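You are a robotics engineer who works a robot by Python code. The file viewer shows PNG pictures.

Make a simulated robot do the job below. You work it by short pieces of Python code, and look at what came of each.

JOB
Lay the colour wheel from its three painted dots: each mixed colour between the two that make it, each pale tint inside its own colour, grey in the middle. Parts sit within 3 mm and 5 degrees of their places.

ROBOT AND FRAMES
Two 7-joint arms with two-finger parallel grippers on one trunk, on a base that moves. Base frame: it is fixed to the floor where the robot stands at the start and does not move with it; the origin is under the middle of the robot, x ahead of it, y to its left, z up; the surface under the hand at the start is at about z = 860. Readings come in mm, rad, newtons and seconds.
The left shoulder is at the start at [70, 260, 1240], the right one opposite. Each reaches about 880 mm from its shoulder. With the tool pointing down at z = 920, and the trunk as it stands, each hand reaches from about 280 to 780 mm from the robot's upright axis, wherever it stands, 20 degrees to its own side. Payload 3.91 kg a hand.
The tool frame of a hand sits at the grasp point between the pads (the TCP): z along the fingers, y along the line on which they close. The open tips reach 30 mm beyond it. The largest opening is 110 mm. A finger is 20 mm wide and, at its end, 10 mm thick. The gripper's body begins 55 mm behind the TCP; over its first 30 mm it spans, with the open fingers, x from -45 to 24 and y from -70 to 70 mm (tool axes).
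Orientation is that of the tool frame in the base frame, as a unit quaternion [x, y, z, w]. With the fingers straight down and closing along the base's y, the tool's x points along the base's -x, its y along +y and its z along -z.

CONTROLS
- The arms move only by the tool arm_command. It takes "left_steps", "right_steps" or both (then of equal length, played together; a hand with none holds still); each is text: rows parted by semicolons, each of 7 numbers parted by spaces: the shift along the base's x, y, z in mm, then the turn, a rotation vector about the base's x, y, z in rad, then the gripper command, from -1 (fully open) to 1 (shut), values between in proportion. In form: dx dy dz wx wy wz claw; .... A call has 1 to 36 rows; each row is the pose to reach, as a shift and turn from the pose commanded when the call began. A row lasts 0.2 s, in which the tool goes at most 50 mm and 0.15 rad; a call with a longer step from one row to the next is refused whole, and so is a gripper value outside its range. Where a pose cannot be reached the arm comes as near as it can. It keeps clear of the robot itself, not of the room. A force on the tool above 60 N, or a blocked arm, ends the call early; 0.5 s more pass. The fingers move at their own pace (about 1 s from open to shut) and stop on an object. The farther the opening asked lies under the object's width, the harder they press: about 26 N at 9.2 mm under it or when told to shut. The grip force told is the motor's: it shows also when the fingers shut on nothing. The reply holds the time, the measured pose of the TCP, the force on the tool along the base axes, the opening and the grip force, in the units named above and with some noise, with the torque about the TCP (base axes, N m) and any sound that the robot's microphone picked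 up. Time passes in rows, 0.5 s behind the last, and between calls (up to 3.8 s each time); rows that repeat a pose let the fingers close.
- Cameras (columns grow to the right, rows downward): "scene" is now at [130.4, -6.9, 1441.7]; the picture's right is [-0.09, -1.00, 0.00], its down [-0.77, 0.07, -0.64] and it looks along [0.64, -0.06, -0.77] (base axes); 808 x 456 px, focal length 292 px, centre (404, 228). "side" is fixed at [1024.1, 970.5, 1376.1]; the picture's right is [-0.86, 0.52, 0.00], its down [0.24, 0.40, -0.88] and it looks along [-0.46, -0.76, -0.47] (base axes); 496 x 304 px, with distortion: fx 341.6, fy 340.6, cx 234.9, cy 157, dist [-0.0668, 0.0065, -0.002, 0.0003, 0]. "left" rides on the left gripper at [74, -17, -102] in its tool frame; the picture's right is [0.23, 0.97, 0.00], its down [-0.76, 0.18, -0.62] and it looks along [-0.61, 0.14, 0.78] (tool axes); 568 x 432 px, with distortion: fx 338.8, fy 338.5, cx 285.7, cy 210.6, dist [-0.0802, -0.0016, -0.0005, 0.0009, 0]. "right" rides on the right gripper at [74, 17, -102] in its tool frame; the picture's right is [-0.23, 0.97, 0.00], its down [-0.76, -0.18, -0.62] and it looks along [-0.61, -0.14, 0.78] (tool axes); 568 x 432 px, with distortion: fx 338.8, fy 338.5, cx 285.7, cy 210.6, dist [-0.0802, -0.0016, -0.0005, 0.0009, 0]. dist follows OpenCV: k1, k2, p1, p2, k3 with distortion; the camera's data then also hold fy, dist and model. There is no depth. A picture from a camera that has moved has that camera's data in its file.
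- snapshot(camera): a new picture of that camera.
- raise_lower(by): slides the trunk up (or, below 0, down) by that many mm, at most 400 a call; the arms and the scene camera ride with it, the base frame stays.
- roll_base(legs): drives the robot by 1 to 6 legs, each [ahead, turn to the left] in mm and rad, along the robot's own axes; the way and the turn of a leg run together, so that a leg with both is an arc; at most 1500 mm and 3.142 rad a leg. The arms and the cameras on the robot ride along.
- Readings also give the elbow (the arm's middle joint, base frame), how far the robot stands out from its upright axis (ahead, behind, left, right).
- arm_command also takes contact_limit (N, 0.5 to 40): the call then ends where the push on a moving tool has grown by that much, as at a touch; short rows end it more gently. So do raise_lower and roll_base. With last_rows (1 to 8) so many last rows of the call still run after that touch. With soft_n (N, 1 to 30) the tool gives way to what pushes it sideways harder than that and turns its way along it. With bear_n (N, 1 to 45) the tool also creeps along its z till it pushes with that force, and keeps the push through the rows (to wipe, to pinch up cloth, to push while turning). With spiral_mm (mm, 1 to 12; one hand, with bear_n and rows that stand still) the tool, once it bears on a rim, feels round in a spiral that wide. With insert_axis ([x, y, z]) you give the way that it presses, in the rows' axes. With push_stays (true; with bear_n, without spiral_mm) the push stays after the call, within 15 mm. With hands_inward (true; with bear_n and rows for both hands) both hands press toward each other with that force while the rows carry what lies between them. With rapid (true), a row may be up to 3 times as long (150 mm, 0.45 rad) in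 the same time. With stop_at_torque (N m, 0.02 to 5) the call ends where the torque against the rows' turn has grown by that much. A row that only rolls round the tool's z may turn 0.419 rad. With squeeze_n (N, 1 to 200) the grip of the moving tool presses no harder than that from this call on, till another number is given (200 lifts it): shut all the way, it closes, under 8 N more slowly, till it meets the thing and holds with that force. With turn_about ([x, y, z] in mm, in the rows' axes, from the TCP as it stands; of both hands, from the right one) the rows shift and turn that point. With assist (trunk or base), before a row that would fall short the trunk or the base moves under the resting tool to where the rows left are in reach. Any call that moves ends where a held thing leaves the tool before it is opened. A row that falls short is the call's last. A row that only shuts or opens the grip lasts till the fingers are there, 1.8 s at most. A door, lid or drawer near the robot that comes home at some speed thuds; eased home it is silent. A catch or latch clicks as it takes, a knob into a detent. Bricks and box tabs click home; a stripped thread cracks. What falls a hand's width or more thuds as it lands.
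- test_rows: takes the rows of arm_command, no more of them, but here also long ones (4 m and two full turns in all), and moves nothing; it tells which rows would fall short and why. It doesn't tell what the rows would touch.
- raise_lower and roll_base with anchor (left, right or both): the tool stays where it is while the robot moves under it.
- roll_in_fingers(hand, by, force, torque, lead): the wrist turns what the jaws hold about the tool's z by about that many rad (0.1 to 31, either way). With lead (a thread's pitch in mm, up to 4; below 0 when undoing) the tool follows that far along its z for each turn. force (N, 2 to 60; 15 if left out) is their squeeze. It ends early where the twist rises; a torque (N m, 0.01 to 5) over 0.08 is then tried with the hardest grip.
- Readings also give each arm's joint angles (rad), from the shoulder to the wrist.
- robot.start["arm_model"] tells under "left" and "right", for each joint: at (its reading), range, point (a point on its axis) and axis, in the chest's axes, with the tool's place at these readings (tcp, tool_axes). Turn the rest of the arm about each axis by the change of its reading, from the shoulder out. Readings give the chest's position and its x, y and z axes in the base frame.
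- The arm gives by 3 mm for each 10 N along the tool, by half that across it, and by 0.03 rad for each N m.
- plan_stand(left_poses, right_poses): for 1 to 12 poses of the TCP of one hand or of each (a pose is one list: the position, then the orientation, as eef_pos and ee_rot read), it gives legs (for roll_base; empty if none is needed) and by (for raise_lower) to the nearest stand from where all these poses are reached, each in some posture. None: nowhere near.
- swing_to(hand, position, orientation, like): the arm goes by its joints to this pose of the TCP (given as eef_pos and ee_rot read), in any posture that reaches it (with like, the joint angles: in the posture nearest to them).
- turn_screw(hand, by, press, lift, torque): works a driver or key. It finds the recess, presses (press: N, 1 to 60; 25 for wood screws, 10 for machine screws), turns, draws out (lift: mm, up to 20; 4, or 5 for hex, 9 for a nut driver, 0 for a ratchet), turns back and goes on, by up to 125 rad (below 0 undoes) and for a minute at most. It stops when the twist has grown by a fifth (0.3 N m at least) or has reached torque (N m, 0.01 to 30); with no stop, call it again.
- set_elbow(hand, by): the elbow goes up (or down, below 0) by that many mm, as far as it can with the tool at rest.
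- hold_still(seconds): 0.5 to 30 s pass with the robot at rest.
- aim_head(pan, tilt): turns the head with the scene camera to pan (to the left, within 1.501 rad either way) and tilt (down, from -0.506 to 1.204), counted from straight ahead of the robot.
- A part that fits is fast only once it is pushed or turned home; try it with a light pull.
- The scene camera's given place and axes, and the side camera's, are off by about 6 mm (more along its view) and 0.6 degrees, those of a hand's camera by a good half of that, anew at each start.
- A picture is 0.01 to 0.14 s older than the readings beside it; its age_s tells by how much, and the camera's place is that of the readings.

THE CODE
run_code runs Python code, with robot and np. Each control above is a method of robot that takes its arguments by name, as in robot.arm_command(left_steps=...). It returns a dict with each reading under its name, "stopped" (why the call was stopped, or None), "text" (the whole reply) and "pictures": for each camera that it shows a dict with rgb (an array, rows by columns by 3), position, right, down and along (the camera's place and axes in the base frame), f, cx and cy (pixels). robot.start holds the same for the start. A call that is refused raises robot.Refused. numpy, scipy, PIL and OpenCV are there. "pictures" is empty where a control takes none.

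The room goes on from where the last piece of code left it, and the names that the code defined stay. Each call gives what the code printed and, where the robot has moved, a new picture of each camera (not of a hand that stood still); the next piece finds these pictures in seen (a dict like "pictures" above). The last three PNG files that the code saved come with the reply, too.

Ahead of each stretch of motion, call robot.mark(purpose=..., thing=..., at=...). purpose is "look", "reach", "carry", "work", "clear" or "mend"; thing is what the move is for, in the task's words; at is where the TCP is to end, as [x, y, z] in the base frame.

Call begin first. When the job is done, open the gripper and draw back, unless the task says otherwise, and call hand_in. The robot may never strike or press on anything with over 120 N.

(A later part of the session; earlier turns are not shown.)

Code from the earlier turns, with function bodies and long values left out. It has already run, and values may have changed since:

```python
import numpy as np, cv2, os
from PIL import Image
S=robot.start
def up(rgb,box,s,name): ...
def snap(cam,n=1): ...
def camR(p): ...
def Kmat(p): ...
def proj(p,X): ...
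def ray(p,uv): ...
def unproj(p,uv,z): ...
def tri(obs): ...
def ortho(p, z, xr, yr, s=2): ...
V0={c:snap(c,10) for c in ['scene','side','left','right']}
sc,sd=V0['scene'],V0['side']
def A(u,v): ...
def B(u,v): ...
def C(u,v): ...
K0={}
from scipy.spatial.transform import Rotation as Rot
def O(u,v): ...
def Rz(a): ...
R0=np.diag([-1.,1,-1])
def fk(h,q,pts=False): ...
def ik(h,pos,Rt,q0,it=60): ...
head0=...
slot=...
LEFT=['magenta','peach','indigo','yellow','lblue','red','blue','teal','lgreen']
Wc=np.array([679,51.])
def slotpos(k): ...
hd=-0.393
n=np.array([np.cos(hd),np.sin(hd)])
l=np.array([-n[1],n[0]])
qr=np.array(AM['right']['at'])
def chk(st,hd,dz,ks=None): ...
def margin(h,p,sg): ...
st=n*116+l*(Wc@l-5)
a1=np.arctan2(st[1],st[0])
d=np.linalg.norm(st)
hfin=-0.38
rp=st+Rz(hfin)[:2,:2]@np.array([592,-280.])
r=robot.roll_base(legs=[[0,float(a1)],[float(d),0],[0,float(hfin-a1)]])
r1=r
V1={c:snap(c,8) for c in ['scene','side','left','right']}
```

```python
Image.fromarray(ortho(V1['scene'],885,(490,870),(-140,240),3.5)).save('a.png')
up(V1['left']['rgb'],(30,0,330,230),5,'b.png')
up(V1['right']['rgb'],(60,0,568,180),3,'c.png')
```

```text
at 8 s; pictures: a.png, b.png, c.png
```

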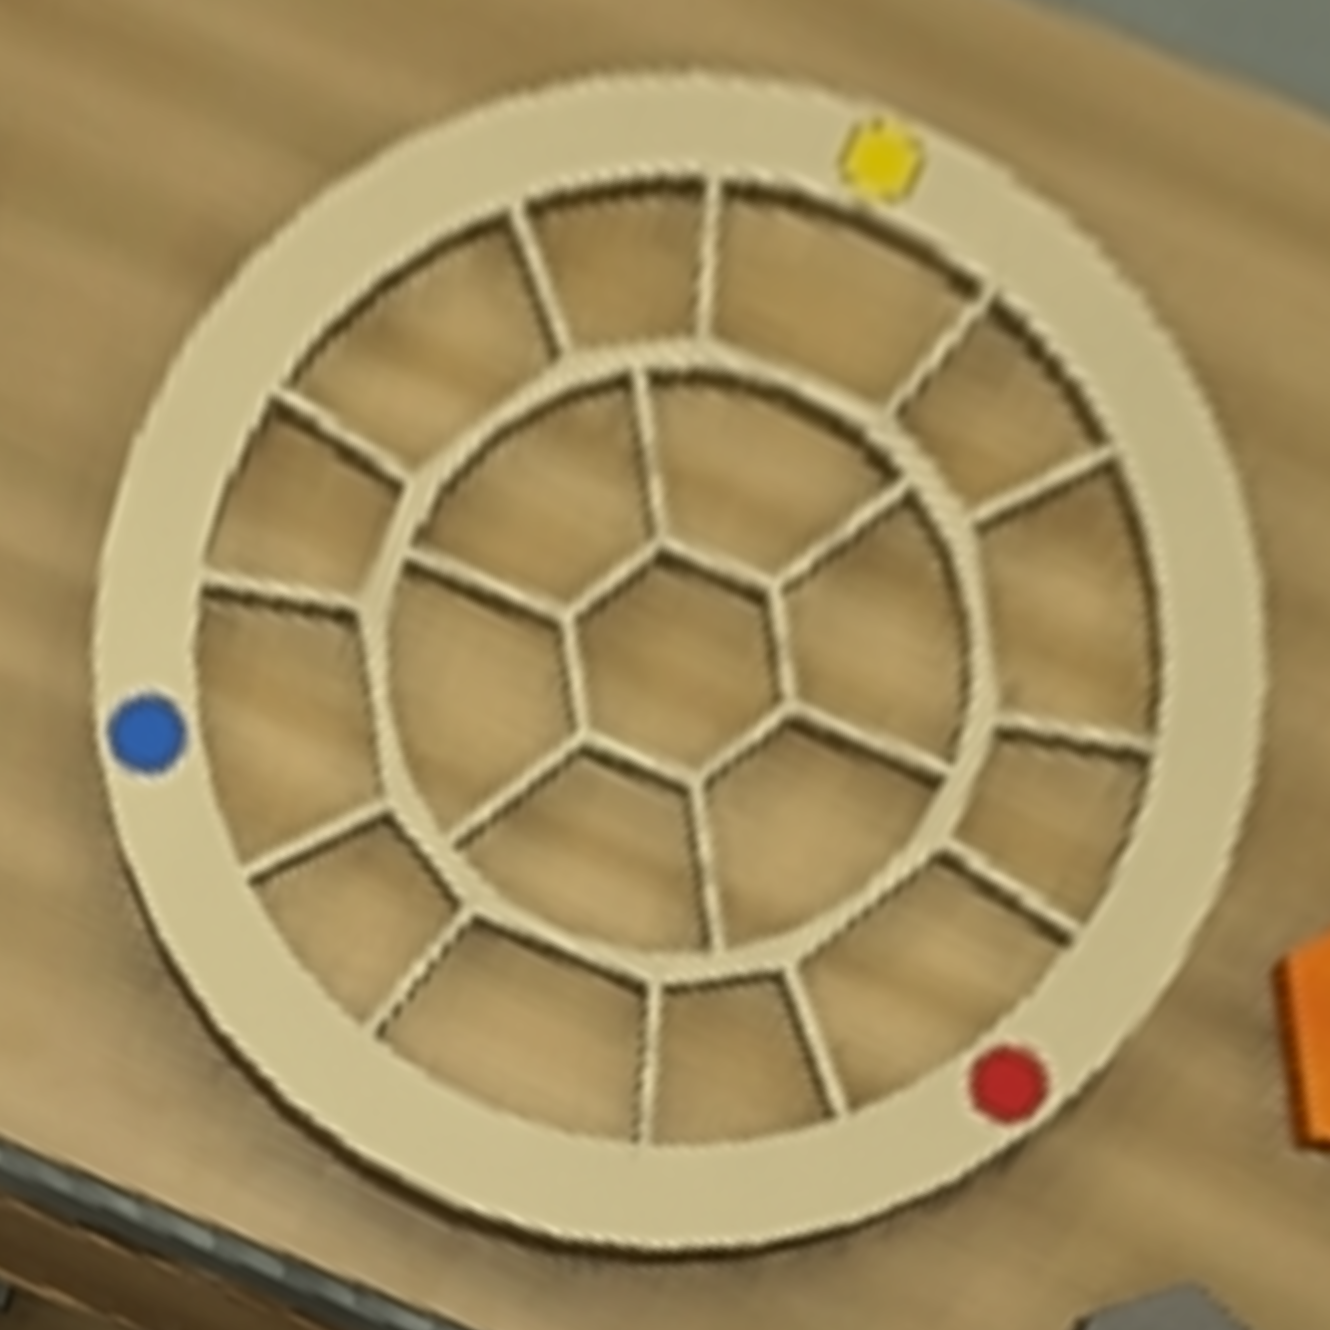

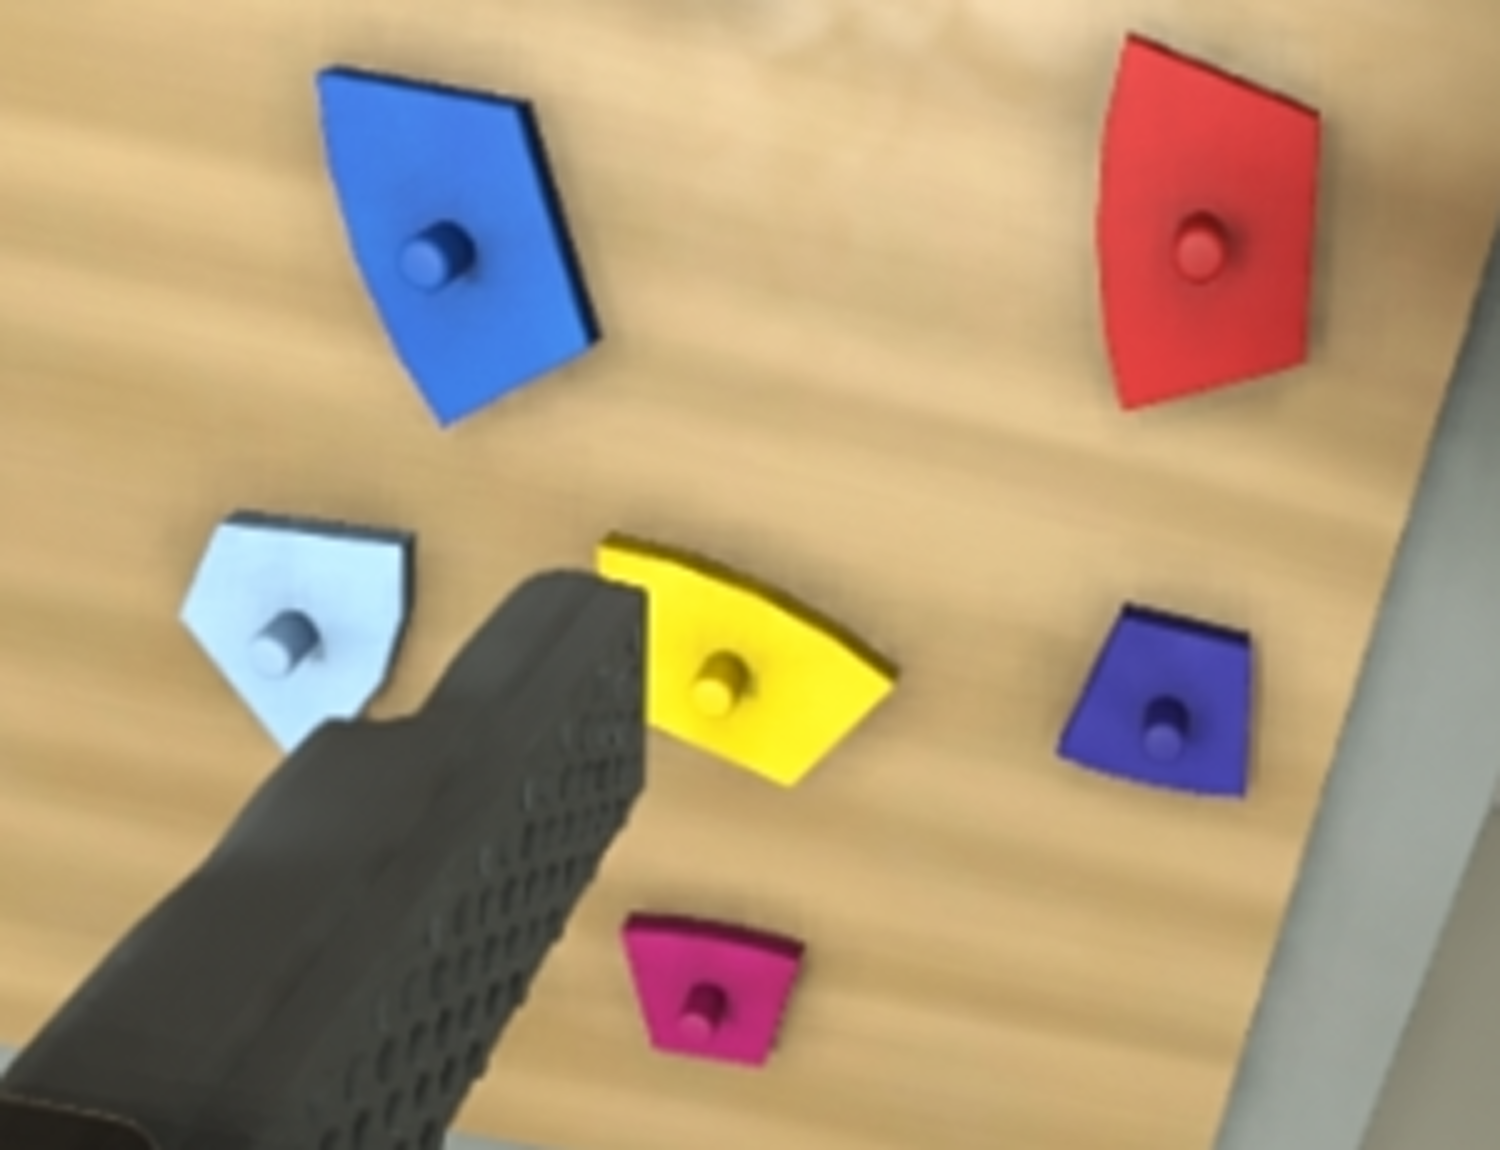

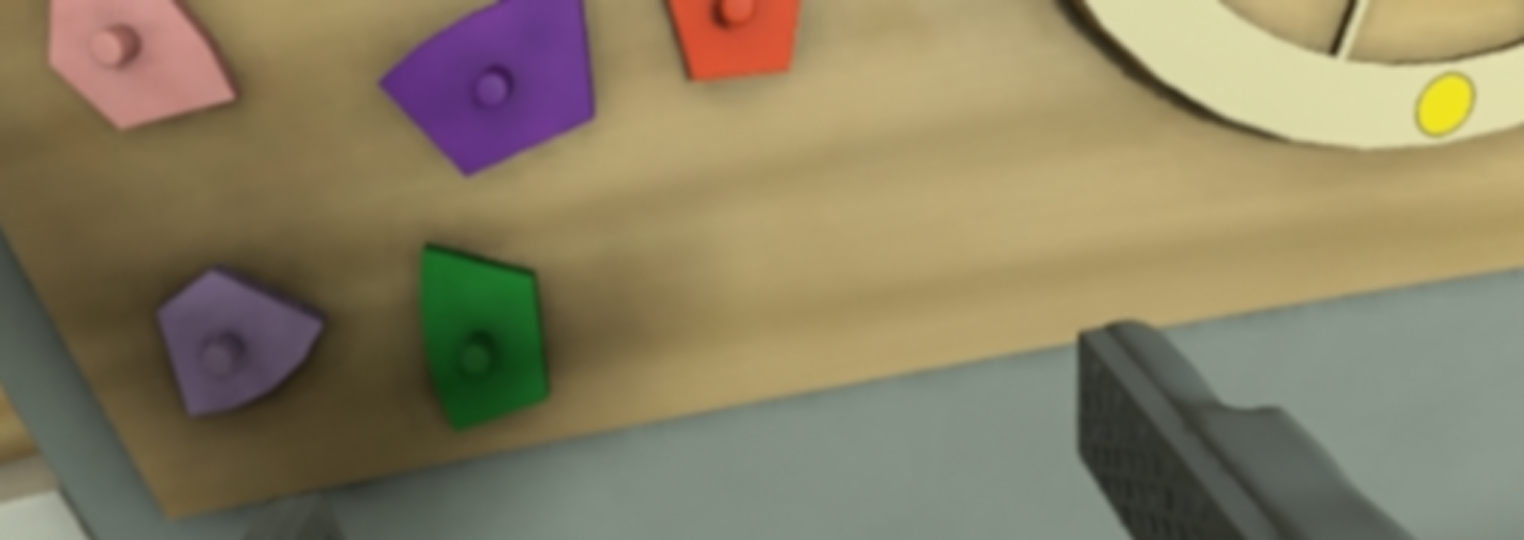

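```python
lib=r'''
from scipy.ndimage import map_coordinates, gaussian_filter1d
from scipy.sparse import lil_matrix
def R2(a): c,s=np.cos(a),np.sin(a); return np.array([[c,-s],[s,c]])
def wrap(a): return (a+np.pi)%(2*np.pi)-np.pi
NSEG={'W':4,'N':4,'I':4}
def poly(t,s):
    if t=='H':
        a=np.radians(30+60*np.arange(6));return s[0]/np.cos(np.pi/6)*np.c_[np.cos(a),np.sin(a)]
    ui,vi,uo,vo,um=s;h=um-uo;R=(vo*vo+h*h)/(2*h);al=np.arcsin(vo/R);a=np.linspace(-al,al,NSEG[t]+1)
    return np.vstack([[ui,-vi],np.c_[um-R+R*np.cos(a),R*np.sin(a)],[ui,vi]])   # counter-clockwise
def circ(r,n=16): a=np.arange(n)*2*np.pi/n;return r*np.c_[np.cos(a),np.sin(a)]
def z3(P,z): return np.c_[P,np.full(len(P),z)]
def place2(P,pose): return P@R2(pose[2]).T+pose[:2]
def outline(M,key):
    kind,k=key
    if kind=='top':   t=slot[k][0];return z3(place2(poly(t,M['s'+t]),M['p_'+k]),zbot(M,k)+M['th'][0])
    if kind=='bot':   t=slot[k][0];return z3(place2(poly(t,M['s'+t]),M['p_'+k]),zbot(M,k))
    if kind=='knob':  return z3(circ(M['knob'][0],24)+M['p_'+k][:2],zbot(M,k)+M['th'][0]+M['knob'][1])
    if kind=='pocket':t,a=slot[k];return z3(place2(poly(t,M['q'+t])@R2(np.radians(a)).T,M['wheel']),M['zw'][0])[::-1]
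    if kind=='rim':   return z3(place2(circ(M['rim'][0],72),M['wheel']),M['zw'][0])
    if kind=='dot':   a=np.radians(slot[k][1]);return z3(place2(circ(M['dot'][1],16)+M['dot'][0]*np.array([np.cos(a),np.sin(a)]),M['wheel']),M['zw'][0])
def zbot(M,k): return M['z_'+k][0] if 'z_'+k in M else M['zb'][0]
def corrected(M,v):
    p=dict(v);R=camR(v)
    d=M['m_'+v['cam']]+M.get('v_'+v['id'],0)
    p['position']=v['position']+R.T@d[:3];R=Rot.from_rotvec(-d[3:]*1e-3).as_matrix()@R
    p['right'],p['down'],p['along']=R;return p
def samples(P,step):
    n=len(P);L=np.linalg.norm(np.roll(P,-1,0)-P,axis=1);I=[];F=[]
    for i in range(n):
        m=max(1,int(L[i]/step))
        f=(np.arange(m)+.5)/m
        if L[i]>14: f=f[(f*L[i]>1.8)&((1-f)*L[i]>1.8)]
        I+=[i]*len(f);F+=list(f)
    return np.array(I),np.array(F)
def at(P,I,F): return P[I]*(1-F[:,None])+P[(I+1)%len(P)]*F[:,None]
def samp(img,uv): 
    sh=uv.shape[:-1];u=uv.reshape(-1,1,2).astype(np.float32)
    out=[cv2.remap(img,u[i:i+30000,:,0],u[i:i+30000,:,1],cv2.INTER_CUBIC,borderMode=cv2.BORDER_REPLICATE) for i in range(0,len(u),30000)]
    return np.concatenate(out).reshape(sh+(-1,))
def hull_mask(p,X,shape,dil=2):
    m=np.zeros(shape,np.uint8);c=(X-p['position'])@camR(p).T
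    if c[:,2].min()<5 or np.abs(c[:,:2]/c[:,2:]).min(0).max()>1.45: return m>0
    uv=proj(p,X);cv2.fillConvexPoly(m,cv2.convexHull(np.round(uv*8).astype(np.int32)),1,shift=3)
    if dil: m=cv2.dilate(m,np.ones((2*dil+1,2*dil+1),np.uint8))
    return m>0
def knobpts(M,k):
    K=outline(M,('knob',k));return np.vstack([K,K-[0,0,M['knob'][1]]])
def bodypts(M,k): return np.vstack([outline(M,('top',k)),outline(M,('bot',k))])
def find_edges(p,P,w,mask=None,step=3.,ins=2.,sig=45.,gmin=2.5,ctop=None,force=False):
    I,F=samples(P,step);X=at(P,I,F);T=P[(I+1)%len(P)]-P[I];T/=np.linalg.norm(T,axis=1)[:,None]
    c=(X-p['position'])@camR(p).T
    uv=proj(p,X);t=proj(p,X+T*.3)-uv;t/=np.linalg.norm(t,axis=1)[:,None]+1e-12
    nn=np.c_[t[:,1],-t[:,0]];o=proj(p,X+.3*np.c_[T[:,1],-T[:,0],0*T[:,0]])-uv;nn*=np.sign((nn*o).sum(1))[:,None]
    H,W=p['rgb'].shape[:2];ok=(c[:,2]>20)&(np.abs(c[:,:2]/c[:,2:]).max(1)<1.45)&(uv[:,0]>4)&(uv[:,0]<W-5)&(uv[:,1]>4)&(uv[:,1]<H-5)
    if mask is not None:
        for s in(-2,0,2):
            q=np.round(uv+nn*s).astype(int);ok&=~mask[np.clip(q[:,1],0,H-1),np.clip(q[:,0],0,W-1)]
    if ok.sum()<3: return None
    I,F,uv,t,nn=I[ok],F[ok],uv[ok],t[ok],nn[ok]
    ss=np.arange(-w-4,w+4.01,.25);img=p['rgbf'].astype(np.float32)
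    pr=np.mean([samp(img,uv[:,None]+nn[:,None]*ss[None,:,None]+t[:,None]*k) for k in(-1,0,1)],0)
    if ctop is None: ctop=np.median(samp(img,uv-nn*max(ins,min(w,4))),0)
    g=gaussian_filter1d(pr,2.2,axis=1,order=1)*4;G=np.linalg.norm(g,axis=2)
    sm=gaussian_filter1d(pr,1.5,axis=1);k=int(ins*4)
    cin=np.roll(sm,k,1);cout=np.roll(sm,-k,1)
    def dist(c):
        a=np.clip((c@ctop)/(ctop@ctop),.8,1.15);return np.linalg.norm(c-a[...,None]*ctop,axis=-1)+.35*np.linalg.norm(c-ctop,axis=-1)
    Din,Dout=dist(cin),dist(cout)
    sc_=np.sqrt(G)*np.exp(-.5*(Din/sig)**2)*np.exp(-.5*(ss/w)**2)[None]*(np.abs(ss)<=w)*(Dout>Din)
    pk=(G>=np.roll(G,1,1))&(G>np.roll(G,-1,1))&(G>gmin);sc_=sc_*pk
    j=sc_.argmax(1);r=np.arange(len(j));good=sc_[r,j]>.35*np.sqrt(gmin);j=np.clip(j,1,len(ss)-2)
    a,b,c_=G[r,j-1],G[r,j],G[r,j+1];s=ss[j]+.25*np.clip(.5*(a-c_)/(a-2*b+c_-1e-9),-.5,.5)
    if good.sum()<3: return None
    return dict(I=I[good],F=F[good],uv=(uv+nn*s[:,None])[good],n=nn[good],G=b[good],tot=len(good))
def solve(M,obs,views,free,prior,fs=.5,verbose=False,extra=None):
    # obs: list of (view id, key, edges); prior: name -> (mean, sigma)
    idx={};o=0
    for k in free: idx[k]=slice(o,o+len(M[k]));o+=len(M[k])
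    x=np.concatenate([M[k] for k in free]).astype(float)
    class Rec(dict):
        def __getitem__(s,k): s.used.add(k);return dict.__getitem__(s,k)
        def get(s,k,d=None): s.used.add(k);return dict.get(s,k,d)
    def res1(M_,ob,cache=None):
        vid,key,e=ob
        if cache is not None and vid in cache: p=cache[vid]
        else:
            p=corrected(M_,views[vid])
            if cache is not None: cache[vid]=p
        return ((proj(p,at(outline(M_,key),e['I'],e['F']))-e['uv'])*e['n']).sum(1)
    dep={k:[] for k in free}
    for i,ob in enumerate(obs):
        Rr=Rec(M);Rr.used=set();res1(Rr,ob)
        for k in Rr.used:
            if k in dep: dep[k].append(i)
    off=np.r_[0,np.cumsum([len(ob[2]['I']) for ob in obs])]
    wt=np.concatenate([np.full(len(ob[2]['I']),ob[2].get('w',1.)) for ob in obs])
    for it in range(6):
        ca={};r=np.concatenate([res1(M,ob,ca) for ob in obs])
        if it==0 or it==3:
            J=np.zeros((len(r),len(x)))
            for k in free:
                for j in range(len(M[k])):
                    M2=dict(M);M2[k]=M[k].copy();h=1e-4 if (j==2 and(k=='wheel' or k[:2]=='p_')) else 1e-2;M2[k][j]+=h
                    c2={} if k[:2] in('m_','v_') else ca
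                    for i in dep[k]: J[off[i]:off[i+1],idx[k].start+j]=(res1(M2,obs[i],c2)-r[off[i]:off[i+1]])/h
        f=fs*(3 if it==0 else 1.5 if it==1 else 1)
        w=wt/(1+(r/f)**2)/.6**2
        Hh=J.T@(J*w[:,None])+1e-6*np.eye(len(x));g=J.T@(w*r)
        for k in free:
            if k in prior:
                mu,sg=prior[k];s=idx[k];W=np.ones(len(M[k]))/np.asarray(sg,float)**2
                Hh[s,s]+=np.diag(W);g[s]+=W*(M[k]-mu)
        dx=-np.linalg.solve(Hh,g)
        for k in free: M[k]=M[k]+dx[idx[k]]
    ca={};rs=[res1(M,ob,ca) for ob in obs];C=np.linalg.inv(Hh);sd_={k:np.sqrt(np.diag(C)[idx[k]]) for k in free}
    return rs,sd_
def draw(M,v,keys,obs=(),box=None,s=3,name='a.png'):
    p=corrected(M,v);H,W=v['rgb'].shape[:2];x0,y0,x1,y1=box or(0,0,W,H)
    im=cv2.resize(v['rgb'][y0:y1,x0:x1],None,fx=s,fy=s,interpolation=cv2.INTER_CUBIC)
    f=lambda uv:np.round(((uv-[x0,y0]+.5)*s-.5)*8).astype(np.int32)
    for key in keys:
        P=outline(M,key);c=(P-p['position'])@camR(p).T
        if c[:,2].min()<20 or np.abs(c[:,:2]/c[:,2:]).max()>1.5: continue
        I,F=samples(P,3.);D=np.concatenate([np.linspace(P[i],P[(i+1)%len(P)],6) for i in range(len(P))])
        cv2.polylines(im,[f(proj(p,D))],True,(255,0,255) if key[0] in('pocket','rim','dot') else(0,255,255),1,cv2.LINE_AA,3)
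    for vid,key,e in obs:
        if vid==v['id']:
            for q in f(e['uv']): cv2.circle(im,(int(q[0]),int(q[1])),12,(0,0,0) if key[0]!='knob' else (255,255,255),-1,cv2.LINE_AA,3)
    if name: Image.fromarray(im).save(name)
    return im
'''
open('lib.py','w').write(lib);exec(lib)
A_=lambda *a:np.array(a,float)
M={'sW':A_(-23,26,16,40,22),'sN':A_(-24,16,18,25,20.5),'sI':A_(-28,15.5,10.5,38.5,20),'sH':A_(27.),
'qW':A_(87.5,26.8,132,41.3,138.5),'qN':A_(89.5,17.5,135.5,27.3,138.5),'qI':A_(31.3,16.5,73,40.5,83.5),'qH':A_(28.2),
'rim':A_(167.),'dot':A_(152.5,11.),'zw':A_(885.),'zb':A_(863.),'th':A_(10.),'knob':A_(6.,18.),'wheel':A_(681,46,np.radians(-22))}
for c in V0: M['m_'+c]=np.zeros(6)
for k in slot: M['p_'+k]=A_(K0[k][0],K0[k][1],np.radians(head0[k]))
M['p_grey'][2]=np.radians(-22+0)
views={}
for nme,V in(('0',V0),('1',V1)):
    for c in V: V[c]['cam']=c;V[c]['id']=c+nme;views[c+nme]=V[c];M['v_'+c+nme]=np.zeros(6)
PK=[('top',k) for k in slot]+[('knob',k) for k in slot];WK=[('pocket',k) for k in slot]+[('rim',0)]+[('dot',k) for k in('red','yellow','blue')]
draw(M,views['scene1'],PK+WK,box=(115,180,640,375),s=3,name='a.png');draw(M,views['left1'],PK+WK,box=(0,0,330,230),s=3,name='b.png');draw(M,views['right0'],PK+WK,box=(80,0,568,220),s=3,name='c.png');
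```

```text
at 8 s; pictures: a.png, b.png, c.png
```

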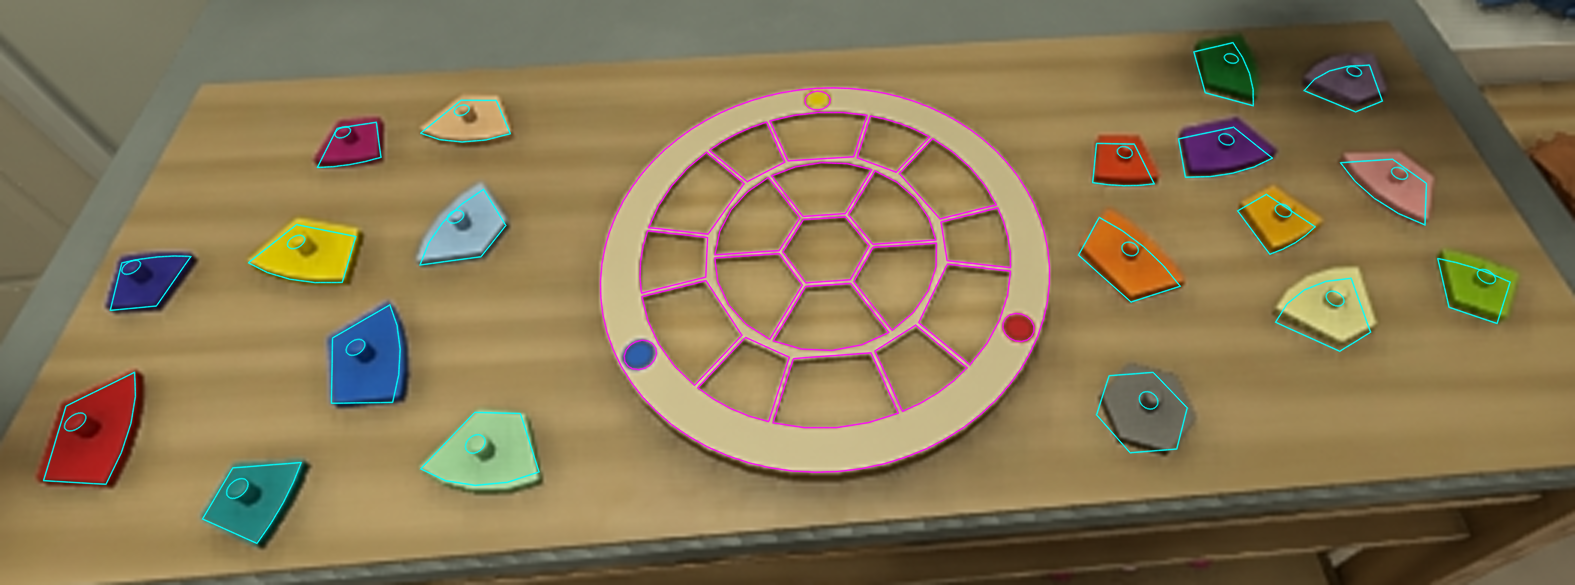

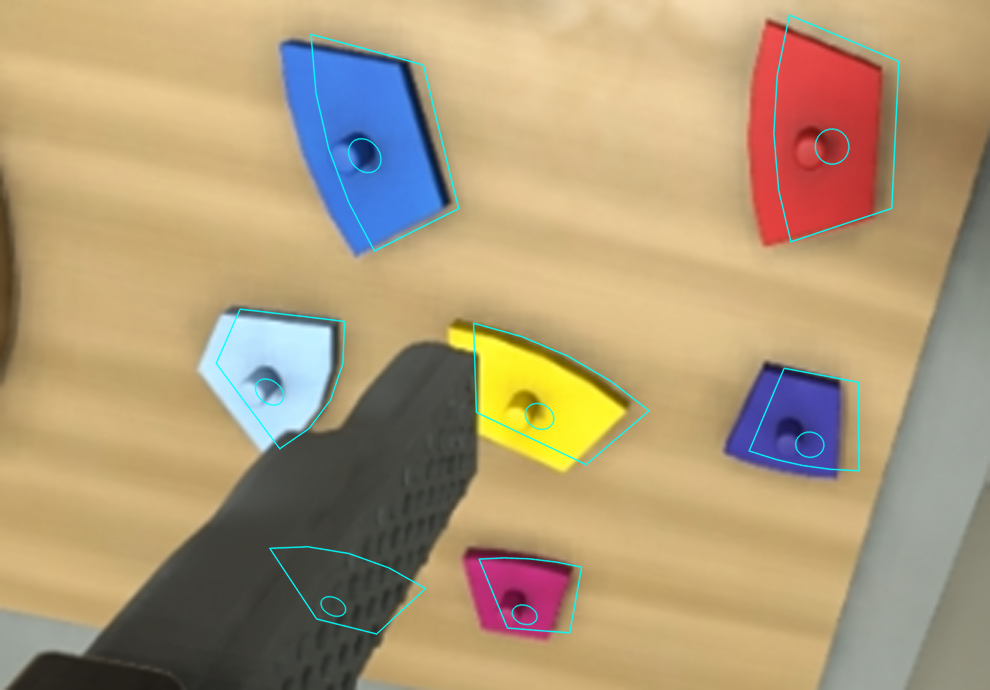

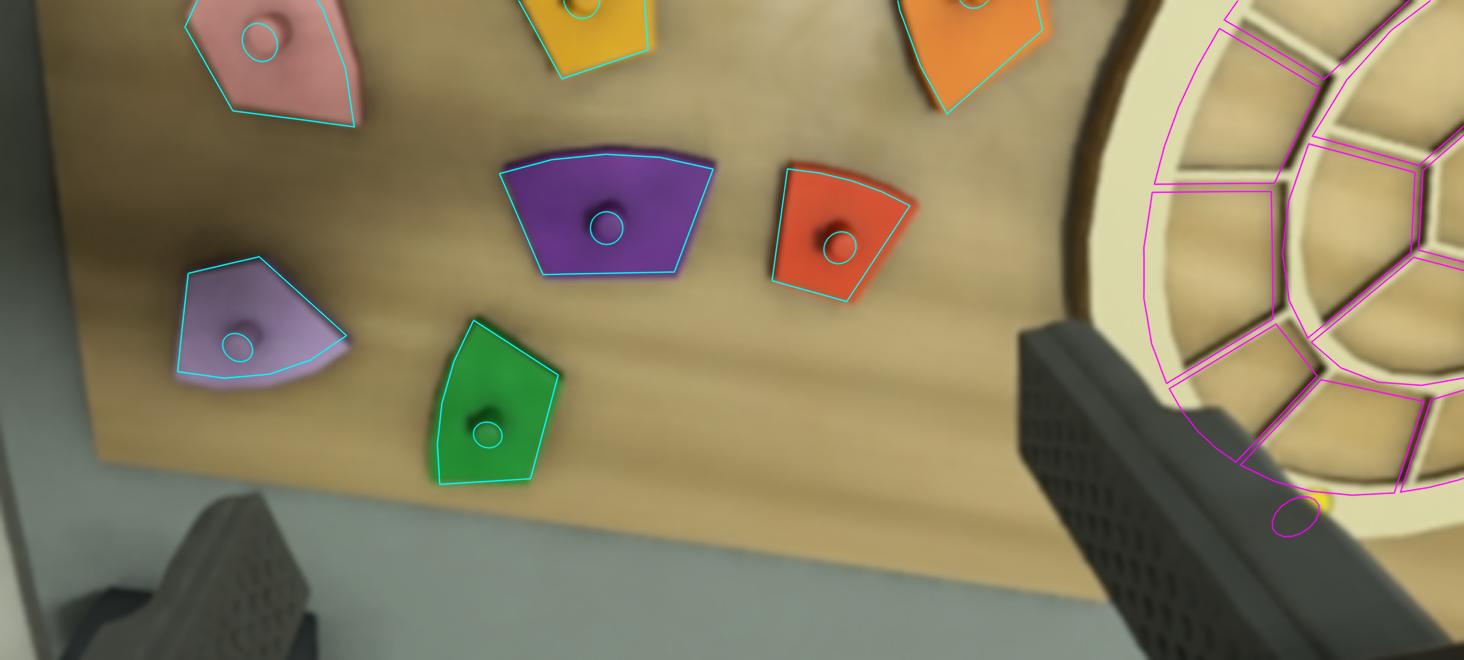

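```python
lib2=r'''
MOUNT={'left':(A_(74.6,-16.6,-101),np.array([[.2265,.974,0],[-.762,.177,-.623],[-.607,.141,.782]])),'right':(A_(74.6,17.4,-101.5),np.array([[-.2265,.974,0],[-.762,-.177,-.623],[-.607,-.141,.782]]))}
def toolcam(h):
    p={k:V0[h][k] for k in('f','fy','cx','cy','dist')};p['position']=MOUNT[h][0];p['right'],p['down'],p['along']=MOUNT[h][1];p['cam']=h;p['id']='none';return p
def boxpts(x,y,z): return np.array([[a,b,c] for a in x for b in y for c in z],float)
def gmask(M,h,w,dil=5):
    p=corrected(M,toolcam(h));m=np.zeros((432,568),bool)
    for s in(1,-1):
        m|=hull_mask(p,boxpts((-10.5,10.5),(s*w/2,s*(w/2+10)),(30,0)),m.shape,dil)
        m|=hull_mask(p,boxpts((-12,12),(s*w/2,s*(w/2+18)),(6,-25)),m.shape,dil)
        m|=hull_mask(p,boxpts((-14,14),(s*w/2,s*(w/2+22)),(-20,-45)),m.shape,dil)
    P=np.array([[0,215],[60,215],[568,295],[568,432],[0,432]] if h=='left' else [[568,200],[510,205],[0,288],[0,432],[568,432]],np.int32)
    mm=np.zeros(m.shape,np.uint8);cv2.fillPoly(mm,[P],1)
    return m|(mm>0)
def collect(M,v,pieces,w,wheel=True,knob=True,bot=False,held=None,step=3.,hide=None,sig=45.):
    p=corrected(M,v);sh=v['rgb'].shape[:2];obs=[]
    base=gmask(M,v['cam'],v['w']) if v['cam'] in('left','right') else np.zeros(sh,bool)
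    if hide is not None: base=base|hide
    km={k:hull_mask(p,knobpts(M,k),sh,1) for k in pieces};bm={k:hull_mask(p,bodypts(M,k),sh,2) for k in pieces}
    for k in pieces:
        m=base.copy()
        if held and k!=held: m|=bm[held]
        m2=m.copy()
        for j in pieces:
            if j!=k: m2|=km[j]
        e=find_edges(p,outline(M,('top',k)),w,m2|km[k],step,sig=sig)
        if e: obs.append((v['id'],('top',k),e))
        if knob and k!=held:
            e=find_edges(p,outline(M,('knob',k)),min(w,2),m2,1.,ins=1.5,sig=30,gmin=3.)
            if e: e['w']=.5;obs.append((v['id'],('knob',k),e))
    if wheel:
        m=base.copy()
        for k in pieces: m|=km[k]|bm[k]
        Rm=z3(place2(circ(152,90),M['wheel']),M['zw'][0]);uv=proj(p,Rm);c=(Rm-p['position'])@camR(p).T
        ok=(c[:,2]>20)&(np.abs(c[:,:2]/c[:,2:]).max(1)<1.4)&(uv[:,0]>2)&(uv[:,0]<sh[1]-3)&(uv[:,1]>2)&(uv[:,1]<sh[0]-3)
        uv=uv[ok];uv=uv[~m[uv[:,1].astype(int),uv[:,0].astype(int)]]
        ct=np.median(samp(v['rgbf'].astype(np.float32),uv),0) if len(uv)>3 else CREAM.get(v['cam'])
        if ct is not None:
            if len(uv)>8: CREAM[v['cam']]=ct
            for key in [('rim',0)]+([('pocket',k) for k in slot] if v['cam'] in('left','right') or v['id']=='scene1' else []):
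                e=find_edges(p,outline(M,key),w,m,step,ins=1.5 if v['cam'] in('left','right') else .75,ctop=ct,sig=30.)
                if e:
                    if v['cam']=='scene' and key[0]=='pocket': e['w']=.15
                    obs.append((v['id'],key,e))
            for k in('red','yellow','blue'):
                e=find_edges(p,outline(M,('dot',k)),w,m,step)
                if e: e['w']=.5;obs.append((v['id'],('dot',k),e))
    return obs
CREAM={}
'''
open('lib2.py','w').write(lib2);exec(lib2)
for v in views.values(): v['w']=110
# finger corners against the nominal mount
ims=[]
for h in('left','right'):
    v=V1[h];im=cv2.resize(v['rgb'][80:300],None,fx=3,fy=3,interpolation=cv2.INTER_CUBIC);p=toolcam(h)
    m=cv2.resize(gmask(M,h,110)[80:300].astype(np.uint8),None,fx=3,fy=3);cs,_=cv2.findContours(m,cv2.RETR_LIST,cv2.CHAIN_APPROX_NONE);cv2.drawContours(im,cs,-1,(0,255,0),1)
    for s in(1,-1):
        for q in proj(p,boxpts((-10,10),(s*55,s*65),(30,0))): cv2.circle(im,(int((q[0]+.5)*3),int((q[1]-80+.5)*3)),3,(255,0,0),-1)
    ims.append(im)
Image.fromarray(np.vstack(ims)).save('a.png')
prior={'m_scene':(np.zeros(6),[4,4,6,7,7,7]),'m_side':(np.zeros(6),[4,4,6,7,7,7]),'m_left':(np.zeros(6),[2,2,3,4,4,4]),'m_right':(np.zeros(6),[2,2,3,4,4,4])}
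for vid in views: prior['v_'+vid]=(np.zeros(6),[1.3,1.3,1.3,1.5,1.5,1.5] if 'side' not in vid else [.01]*6)
for k in['sW','sN','sI','sH','qW','qN','qI','qH','rim','dot','knob','th']: prior[k]=(M[k].copy(),3.)
for k in('zw','zb'): prior[k]=(M[k].copy(),10.)
prior['th']=(A_(10.),.3)
for k in slot: prior['p_'+k]=(M['p_'+k].copy(),[20,20,.3])
M['p_grey'][2]=np.radians(8)
use=['scene0','scene1','side0','left0','left1','right0','right1']
import time;t0=time.time()
for it,w in enumerate([8,7,5,4,3,2,2]):
    obs=[]
    for vid in use:
        v=views[vid];hand=v['cam'] in('left','right')
        obs+=collect(M,v,list(slot) if v['cam']!='side' else LEFT,w if hand else max(1.5,w/2),knob=it>2 and hand,step=3.5)
    free=['m_'+c for c in V0]+['v_'+u for u in use]+['p_'+k for k in slot]+['wheel','zw','zb']+(['sW','sN','sI','sH','qW','qN','qI','qH','rim','dot','knob'] if it>1 else [])
    rs,sd_=solve(M,obs,views,free,prior,fs=max(.5,w/4));print(it,len(obs),np.median(np.abs(np.concatenate(rs))).round(3),round(time.time()-t0))
np.set_printoptions(suppress=True,precision=2,linewidth=200)
for k in free: print(k,M[k],sd_[k])
draw(M,views['scene1'],PK+WK,box=(115,180,640,375),s=3,name='b.png');draw(M,views['right0'],PK+WK,obs,box=(80,0,568,220),s=3,name='c.png');
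```

```text
0 115 0.335 2
1 113 0.345 3
2 115 0.107 5
3 131 0.108 7
4 131 0.103 10
5 131 0.102 12
6 131 0.102 13
m_scene [-5.1   0.23  6.13 -3.6   6.26  5.86] [1.73 1.69 2.1  1.32 1.68 1.75]
m_side [ 0.53 -2.73  0.38  0.53 -3.89  3.13] [2.27 1.98 2.87 0.89 1.77 1.25]
m_left [ 1.59 -1.02 -0.6  -2.9   0.55 -0.29] [1.66 1.53 1.89 2.17 2.36 1.91]
m_right [-2.04  0.86  0.85  0.31  0.39  0.32] [1.49 1.48 1.82 2.09 1.75 1.8 ]
v_scene0 [-0.26 -0.39  0.12 -0.12 -0.04  0.34] [1.01 1.   0.95 1.16 1.11 1.06]
v_scene1 [-0.28  0.41  0.16 -0.05  0.33 -0.07] [0.99 0.99 0.95 1.16 1.11 1.06]
v_side0 [ 0. -0.  0.  0. -0.  0.] [0.01 0.01 0.01 0.01 0.01 0.01]
v_left0 [-0.74  0.19 -0.82  0.02 -0.74 -0.3 ] [1.04 1.04 1.06 1.37 1.38 1.26]
v_left1 [ 1.42 -0.62  0.71 -0.42  0.82  0.26] [1.03 1.   1.04 1.35 1.35 1.27]
v_right0 [ 0.1  -0.48  0.77 -0.01 -0.42  0.18] [0.98 0.96 0.93 1.33 1.18 1.08]
v_right1 [-0.96  0.85 -0.61  0.05  0.47 -0.14] [0.96 0.96 0.93 1.35 1.19 1.08]
p_yellow [860.6  394.55   2.48] [1.66 1.6  0.01]
p_lime [ 440.26 -371.47   -0.88] [1.72 1.8  0.01]
p_green [ 698.27 -362.63   -2.14] [1.68 1.74 0.01]
p_teal [682.01 442.25  -2.2 ] [1.57 1.62 0.01]
p_blue [749.39 366.04  -1.62] [1.54 1.52 0.01]
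p_indigo [890.59 504.6   -0.4 ] [1.78 1.77 0.01]
p_purple [ 627.01 -292.8     2.92] [1.59 1.6  0.  ]
p_magenta [961.07 353.22   2.77] [1.81 1.63 0.01]
p_red [775.19 533.99  -1.78] [1.66 1.77 0.01]
p_verm [ 653.64 -209.34    2.65] [1.53 1.49 0.01]
p_orange [ 576.44 -155.7    -1.44] [1.49 1.44 0.01]
p_amber [ 551.39 -282.45   -3.1 ] [1.59 1.6  0.01]
p_lyellow [ 477.41 -260.44   -0.03] [1.6  1.6  0.01]
p_lgreen [644.06 306.67   2.56] [1.47 1.45 0.01]
p_lblue [830.77 285.57   0.74] [1.59 1.49 0.01]
p_lilac [ 637.94 -447.66   -0.07] [1.75 1.9  0.01]
p_pink [ 536.92 -391.11    1.67] [1.68 1.79 0.01]
p_peach [941.09 260.01   2.63] [1.73 1.52 0.01]
p_grey [475.75 -93.57   0.27] [1.49 1.42 0.02]
wheel [678.81  48.63  -0.39] [1.43 1.31 0.  ]
zw [886.2] [1.91]
zb [865.94] [1.91]
sW [-24.79  26.38  17.05  39.95  23.15] [0.15 0.13 0.18 0.15 0.16]
sN [-24.24  16.94  18.86  26.2   21.35] [0.22 0.13 0.31 0.15 0.25]
sI [-27.15  15.77  13.71  39.49  23.83] [0.22 0.15 0.25 0.17 0.23]
sH [27.67] [0.17]
qW [ 87.56  26.29 130.24  40.43 136.46] [0.27 0.23 0.44 0.26 0.39]
qN [ 90.05  17.04 133.54  26.77 136.39] [0.29 0.22 0.48 0.23 0.41]
qI [31.56 15.9  72.36 39.72 82.81] [0.25 0.28 0.3  0.25 0.27]
qH [27.54] [0.27]
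rim [165.22] [0.43]
dot [150.96  10.57] [0.47 0.2 ]
knob [ 4.75 14.37] [0.06 0.23]
at 8 s; pictures: a.png, b.png, c.png
```

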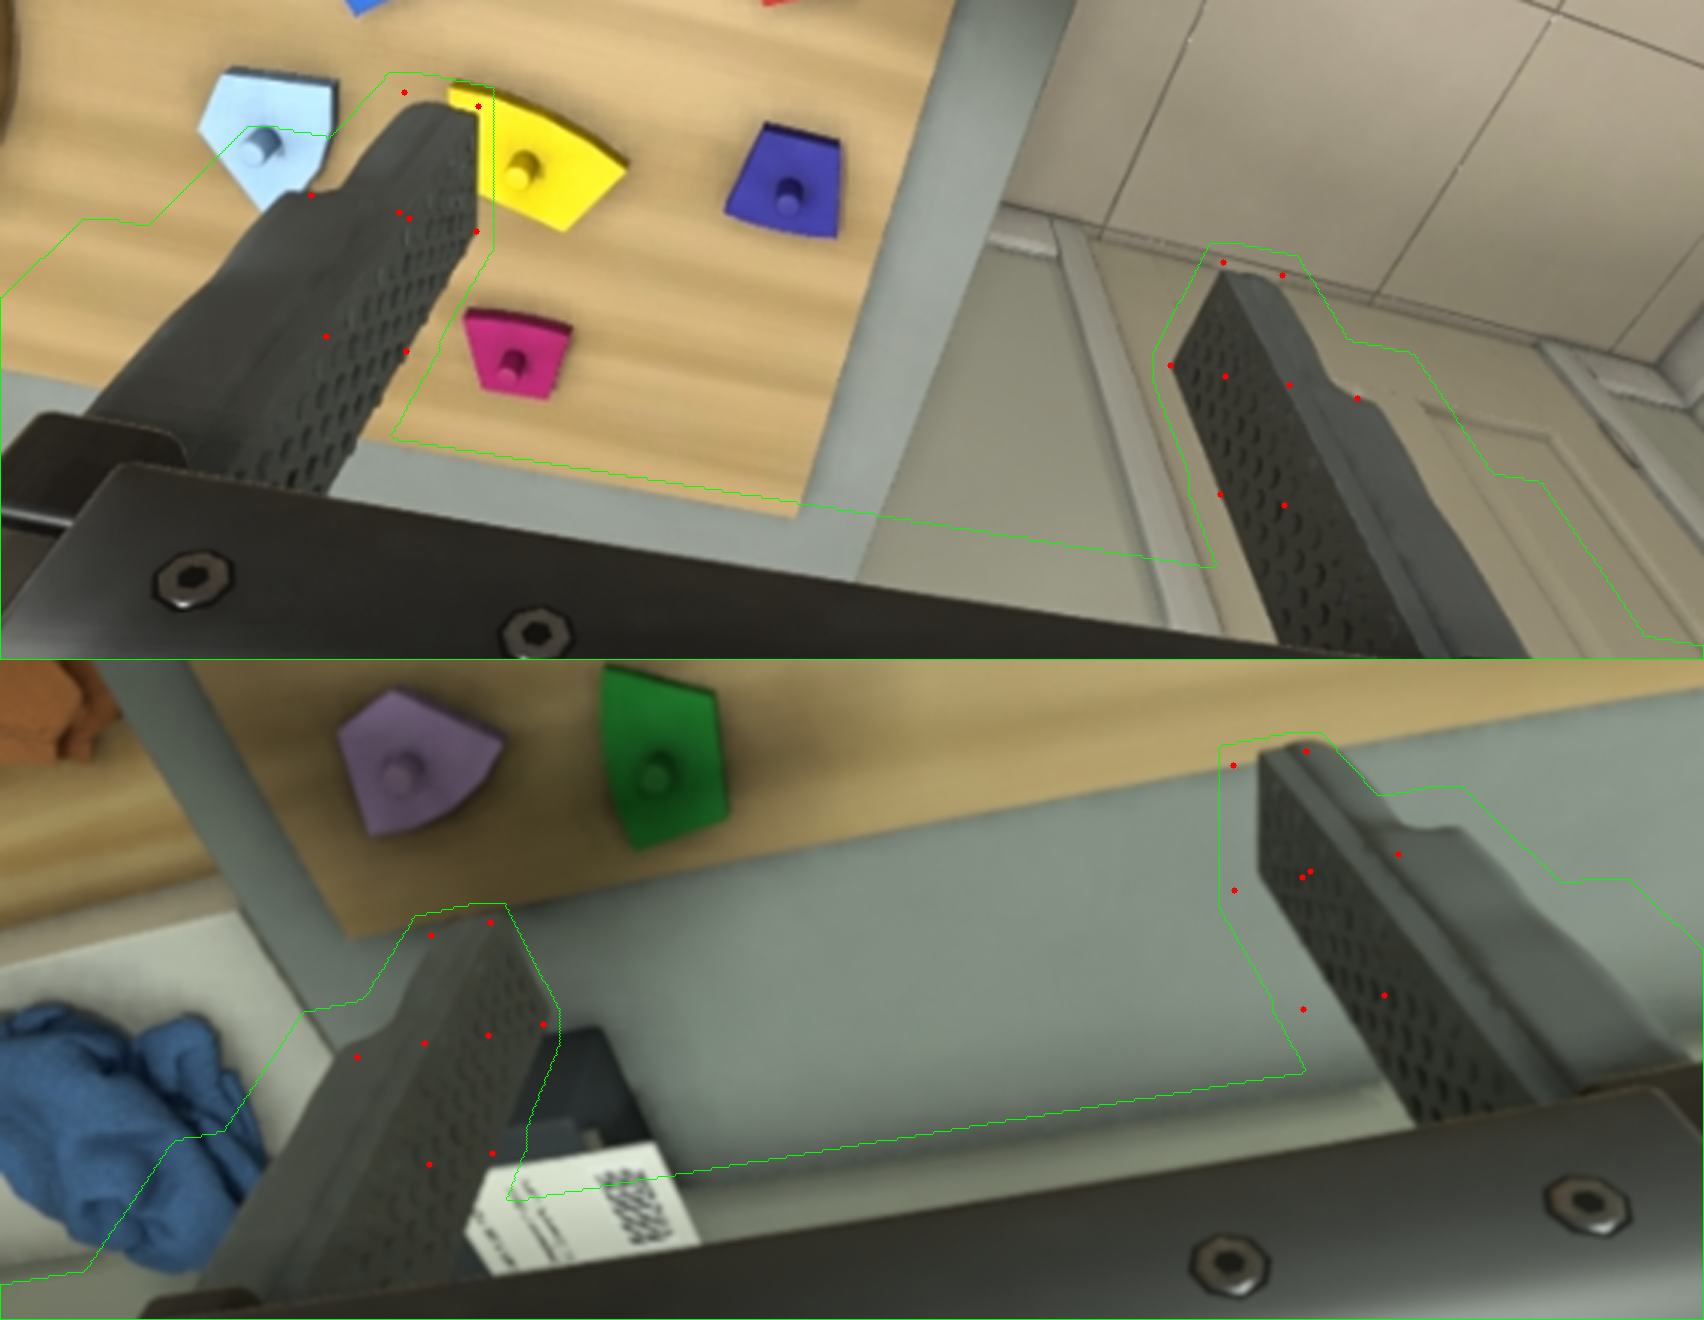

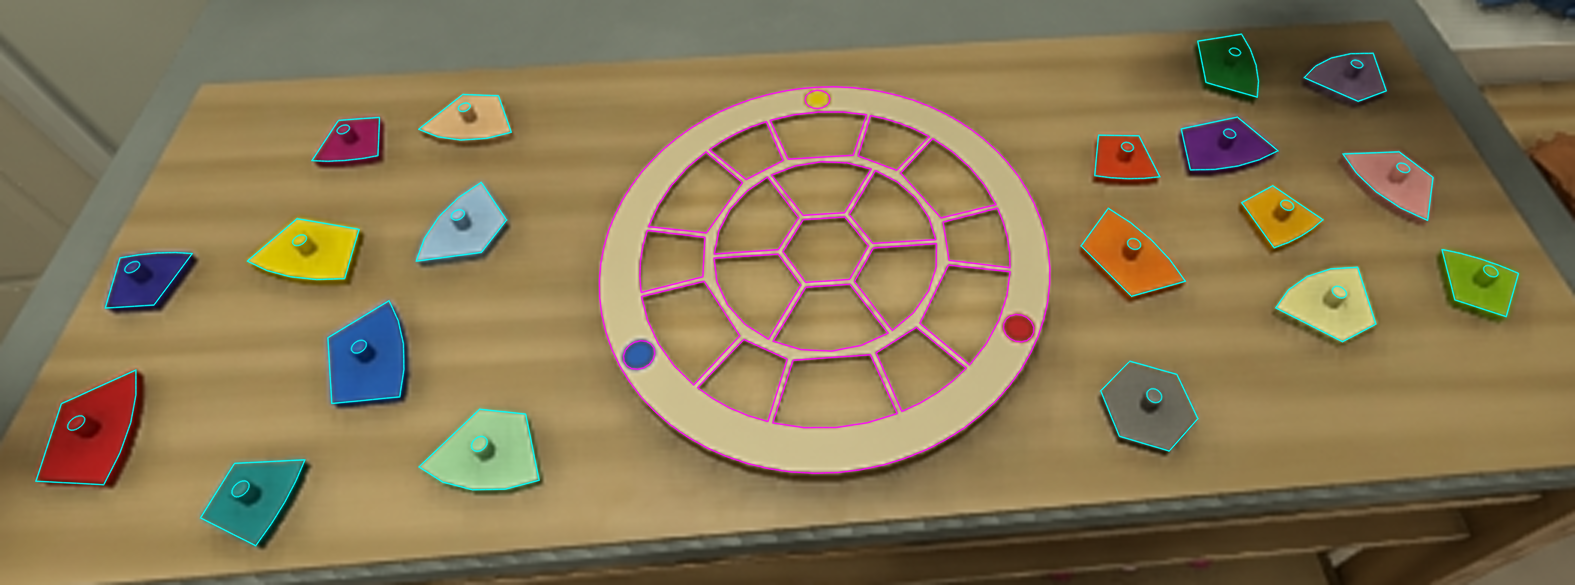

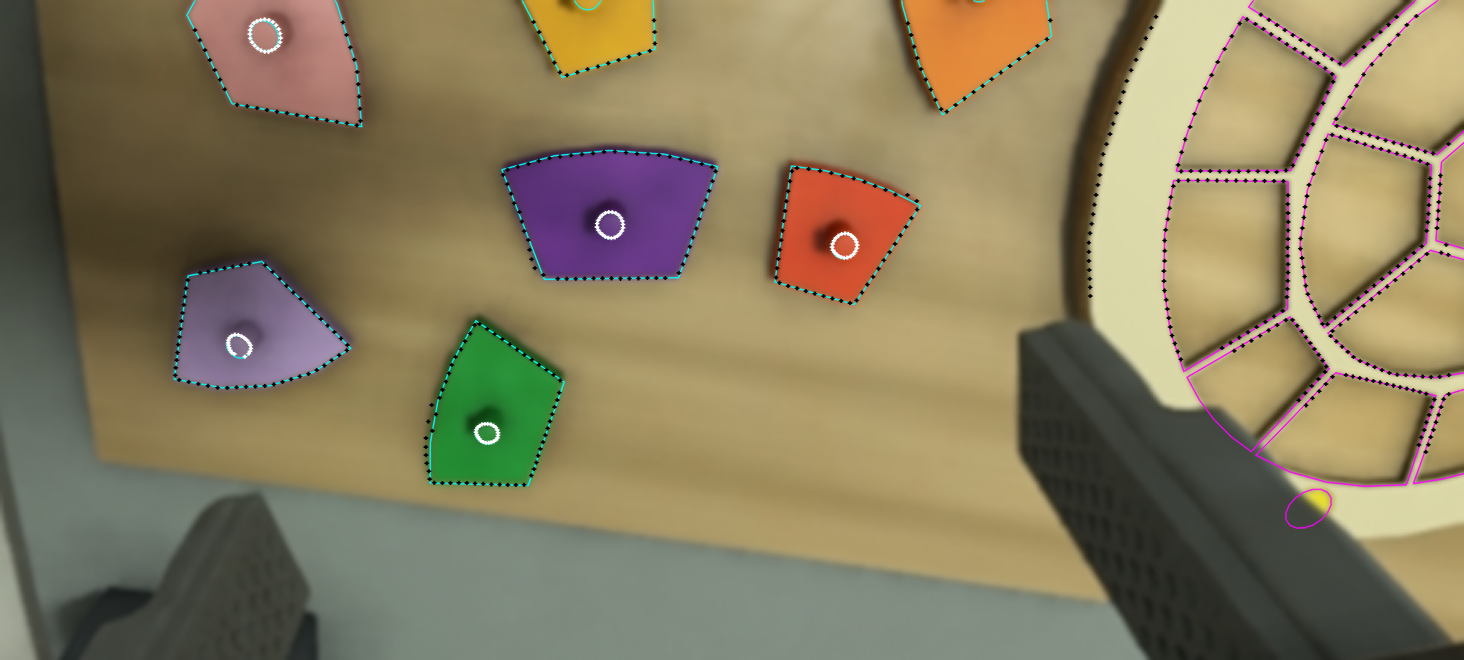

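```python
crops=[('left1',(130,100)),('left1',(375,160)),('right0',(140,155)),('right0',(400,95))]
ims=[]
for vid,(x0,y0) in crops:
    im=views[vid]['rgbf'][y0:y0+70,x0:x0+50];im=np.clip((im/255)**.7*255,0,255).astype(np.uint8)
    ims.append(cv2.resize(im,None,fx=9,fy=9,interpolation=cv2.INTER_CUBIC))
Image.fromarray(np.hstack(ims)).save('a.png')
crops=[('left0',(130,100)),('left0',(375,160)),('right1',(140,155)),('right1',(400,95))]
ims=[]
for vid,(x0,y0) in crops:
    im=views[vid]['rgbf'][y0:y0+70,x0:x0+50];im=np.clip((im/255)**.7*255,0,255).astype(np.uint8)
    ims.append(cv2.resize(im,None,fx=9,fy=9,interpolation=cv2.INTER_CUBIC))
Image.fromarray(np.hstack(ims)).save('b.png')
```

```text
at 8 s; pictures: a.png, b.png
```

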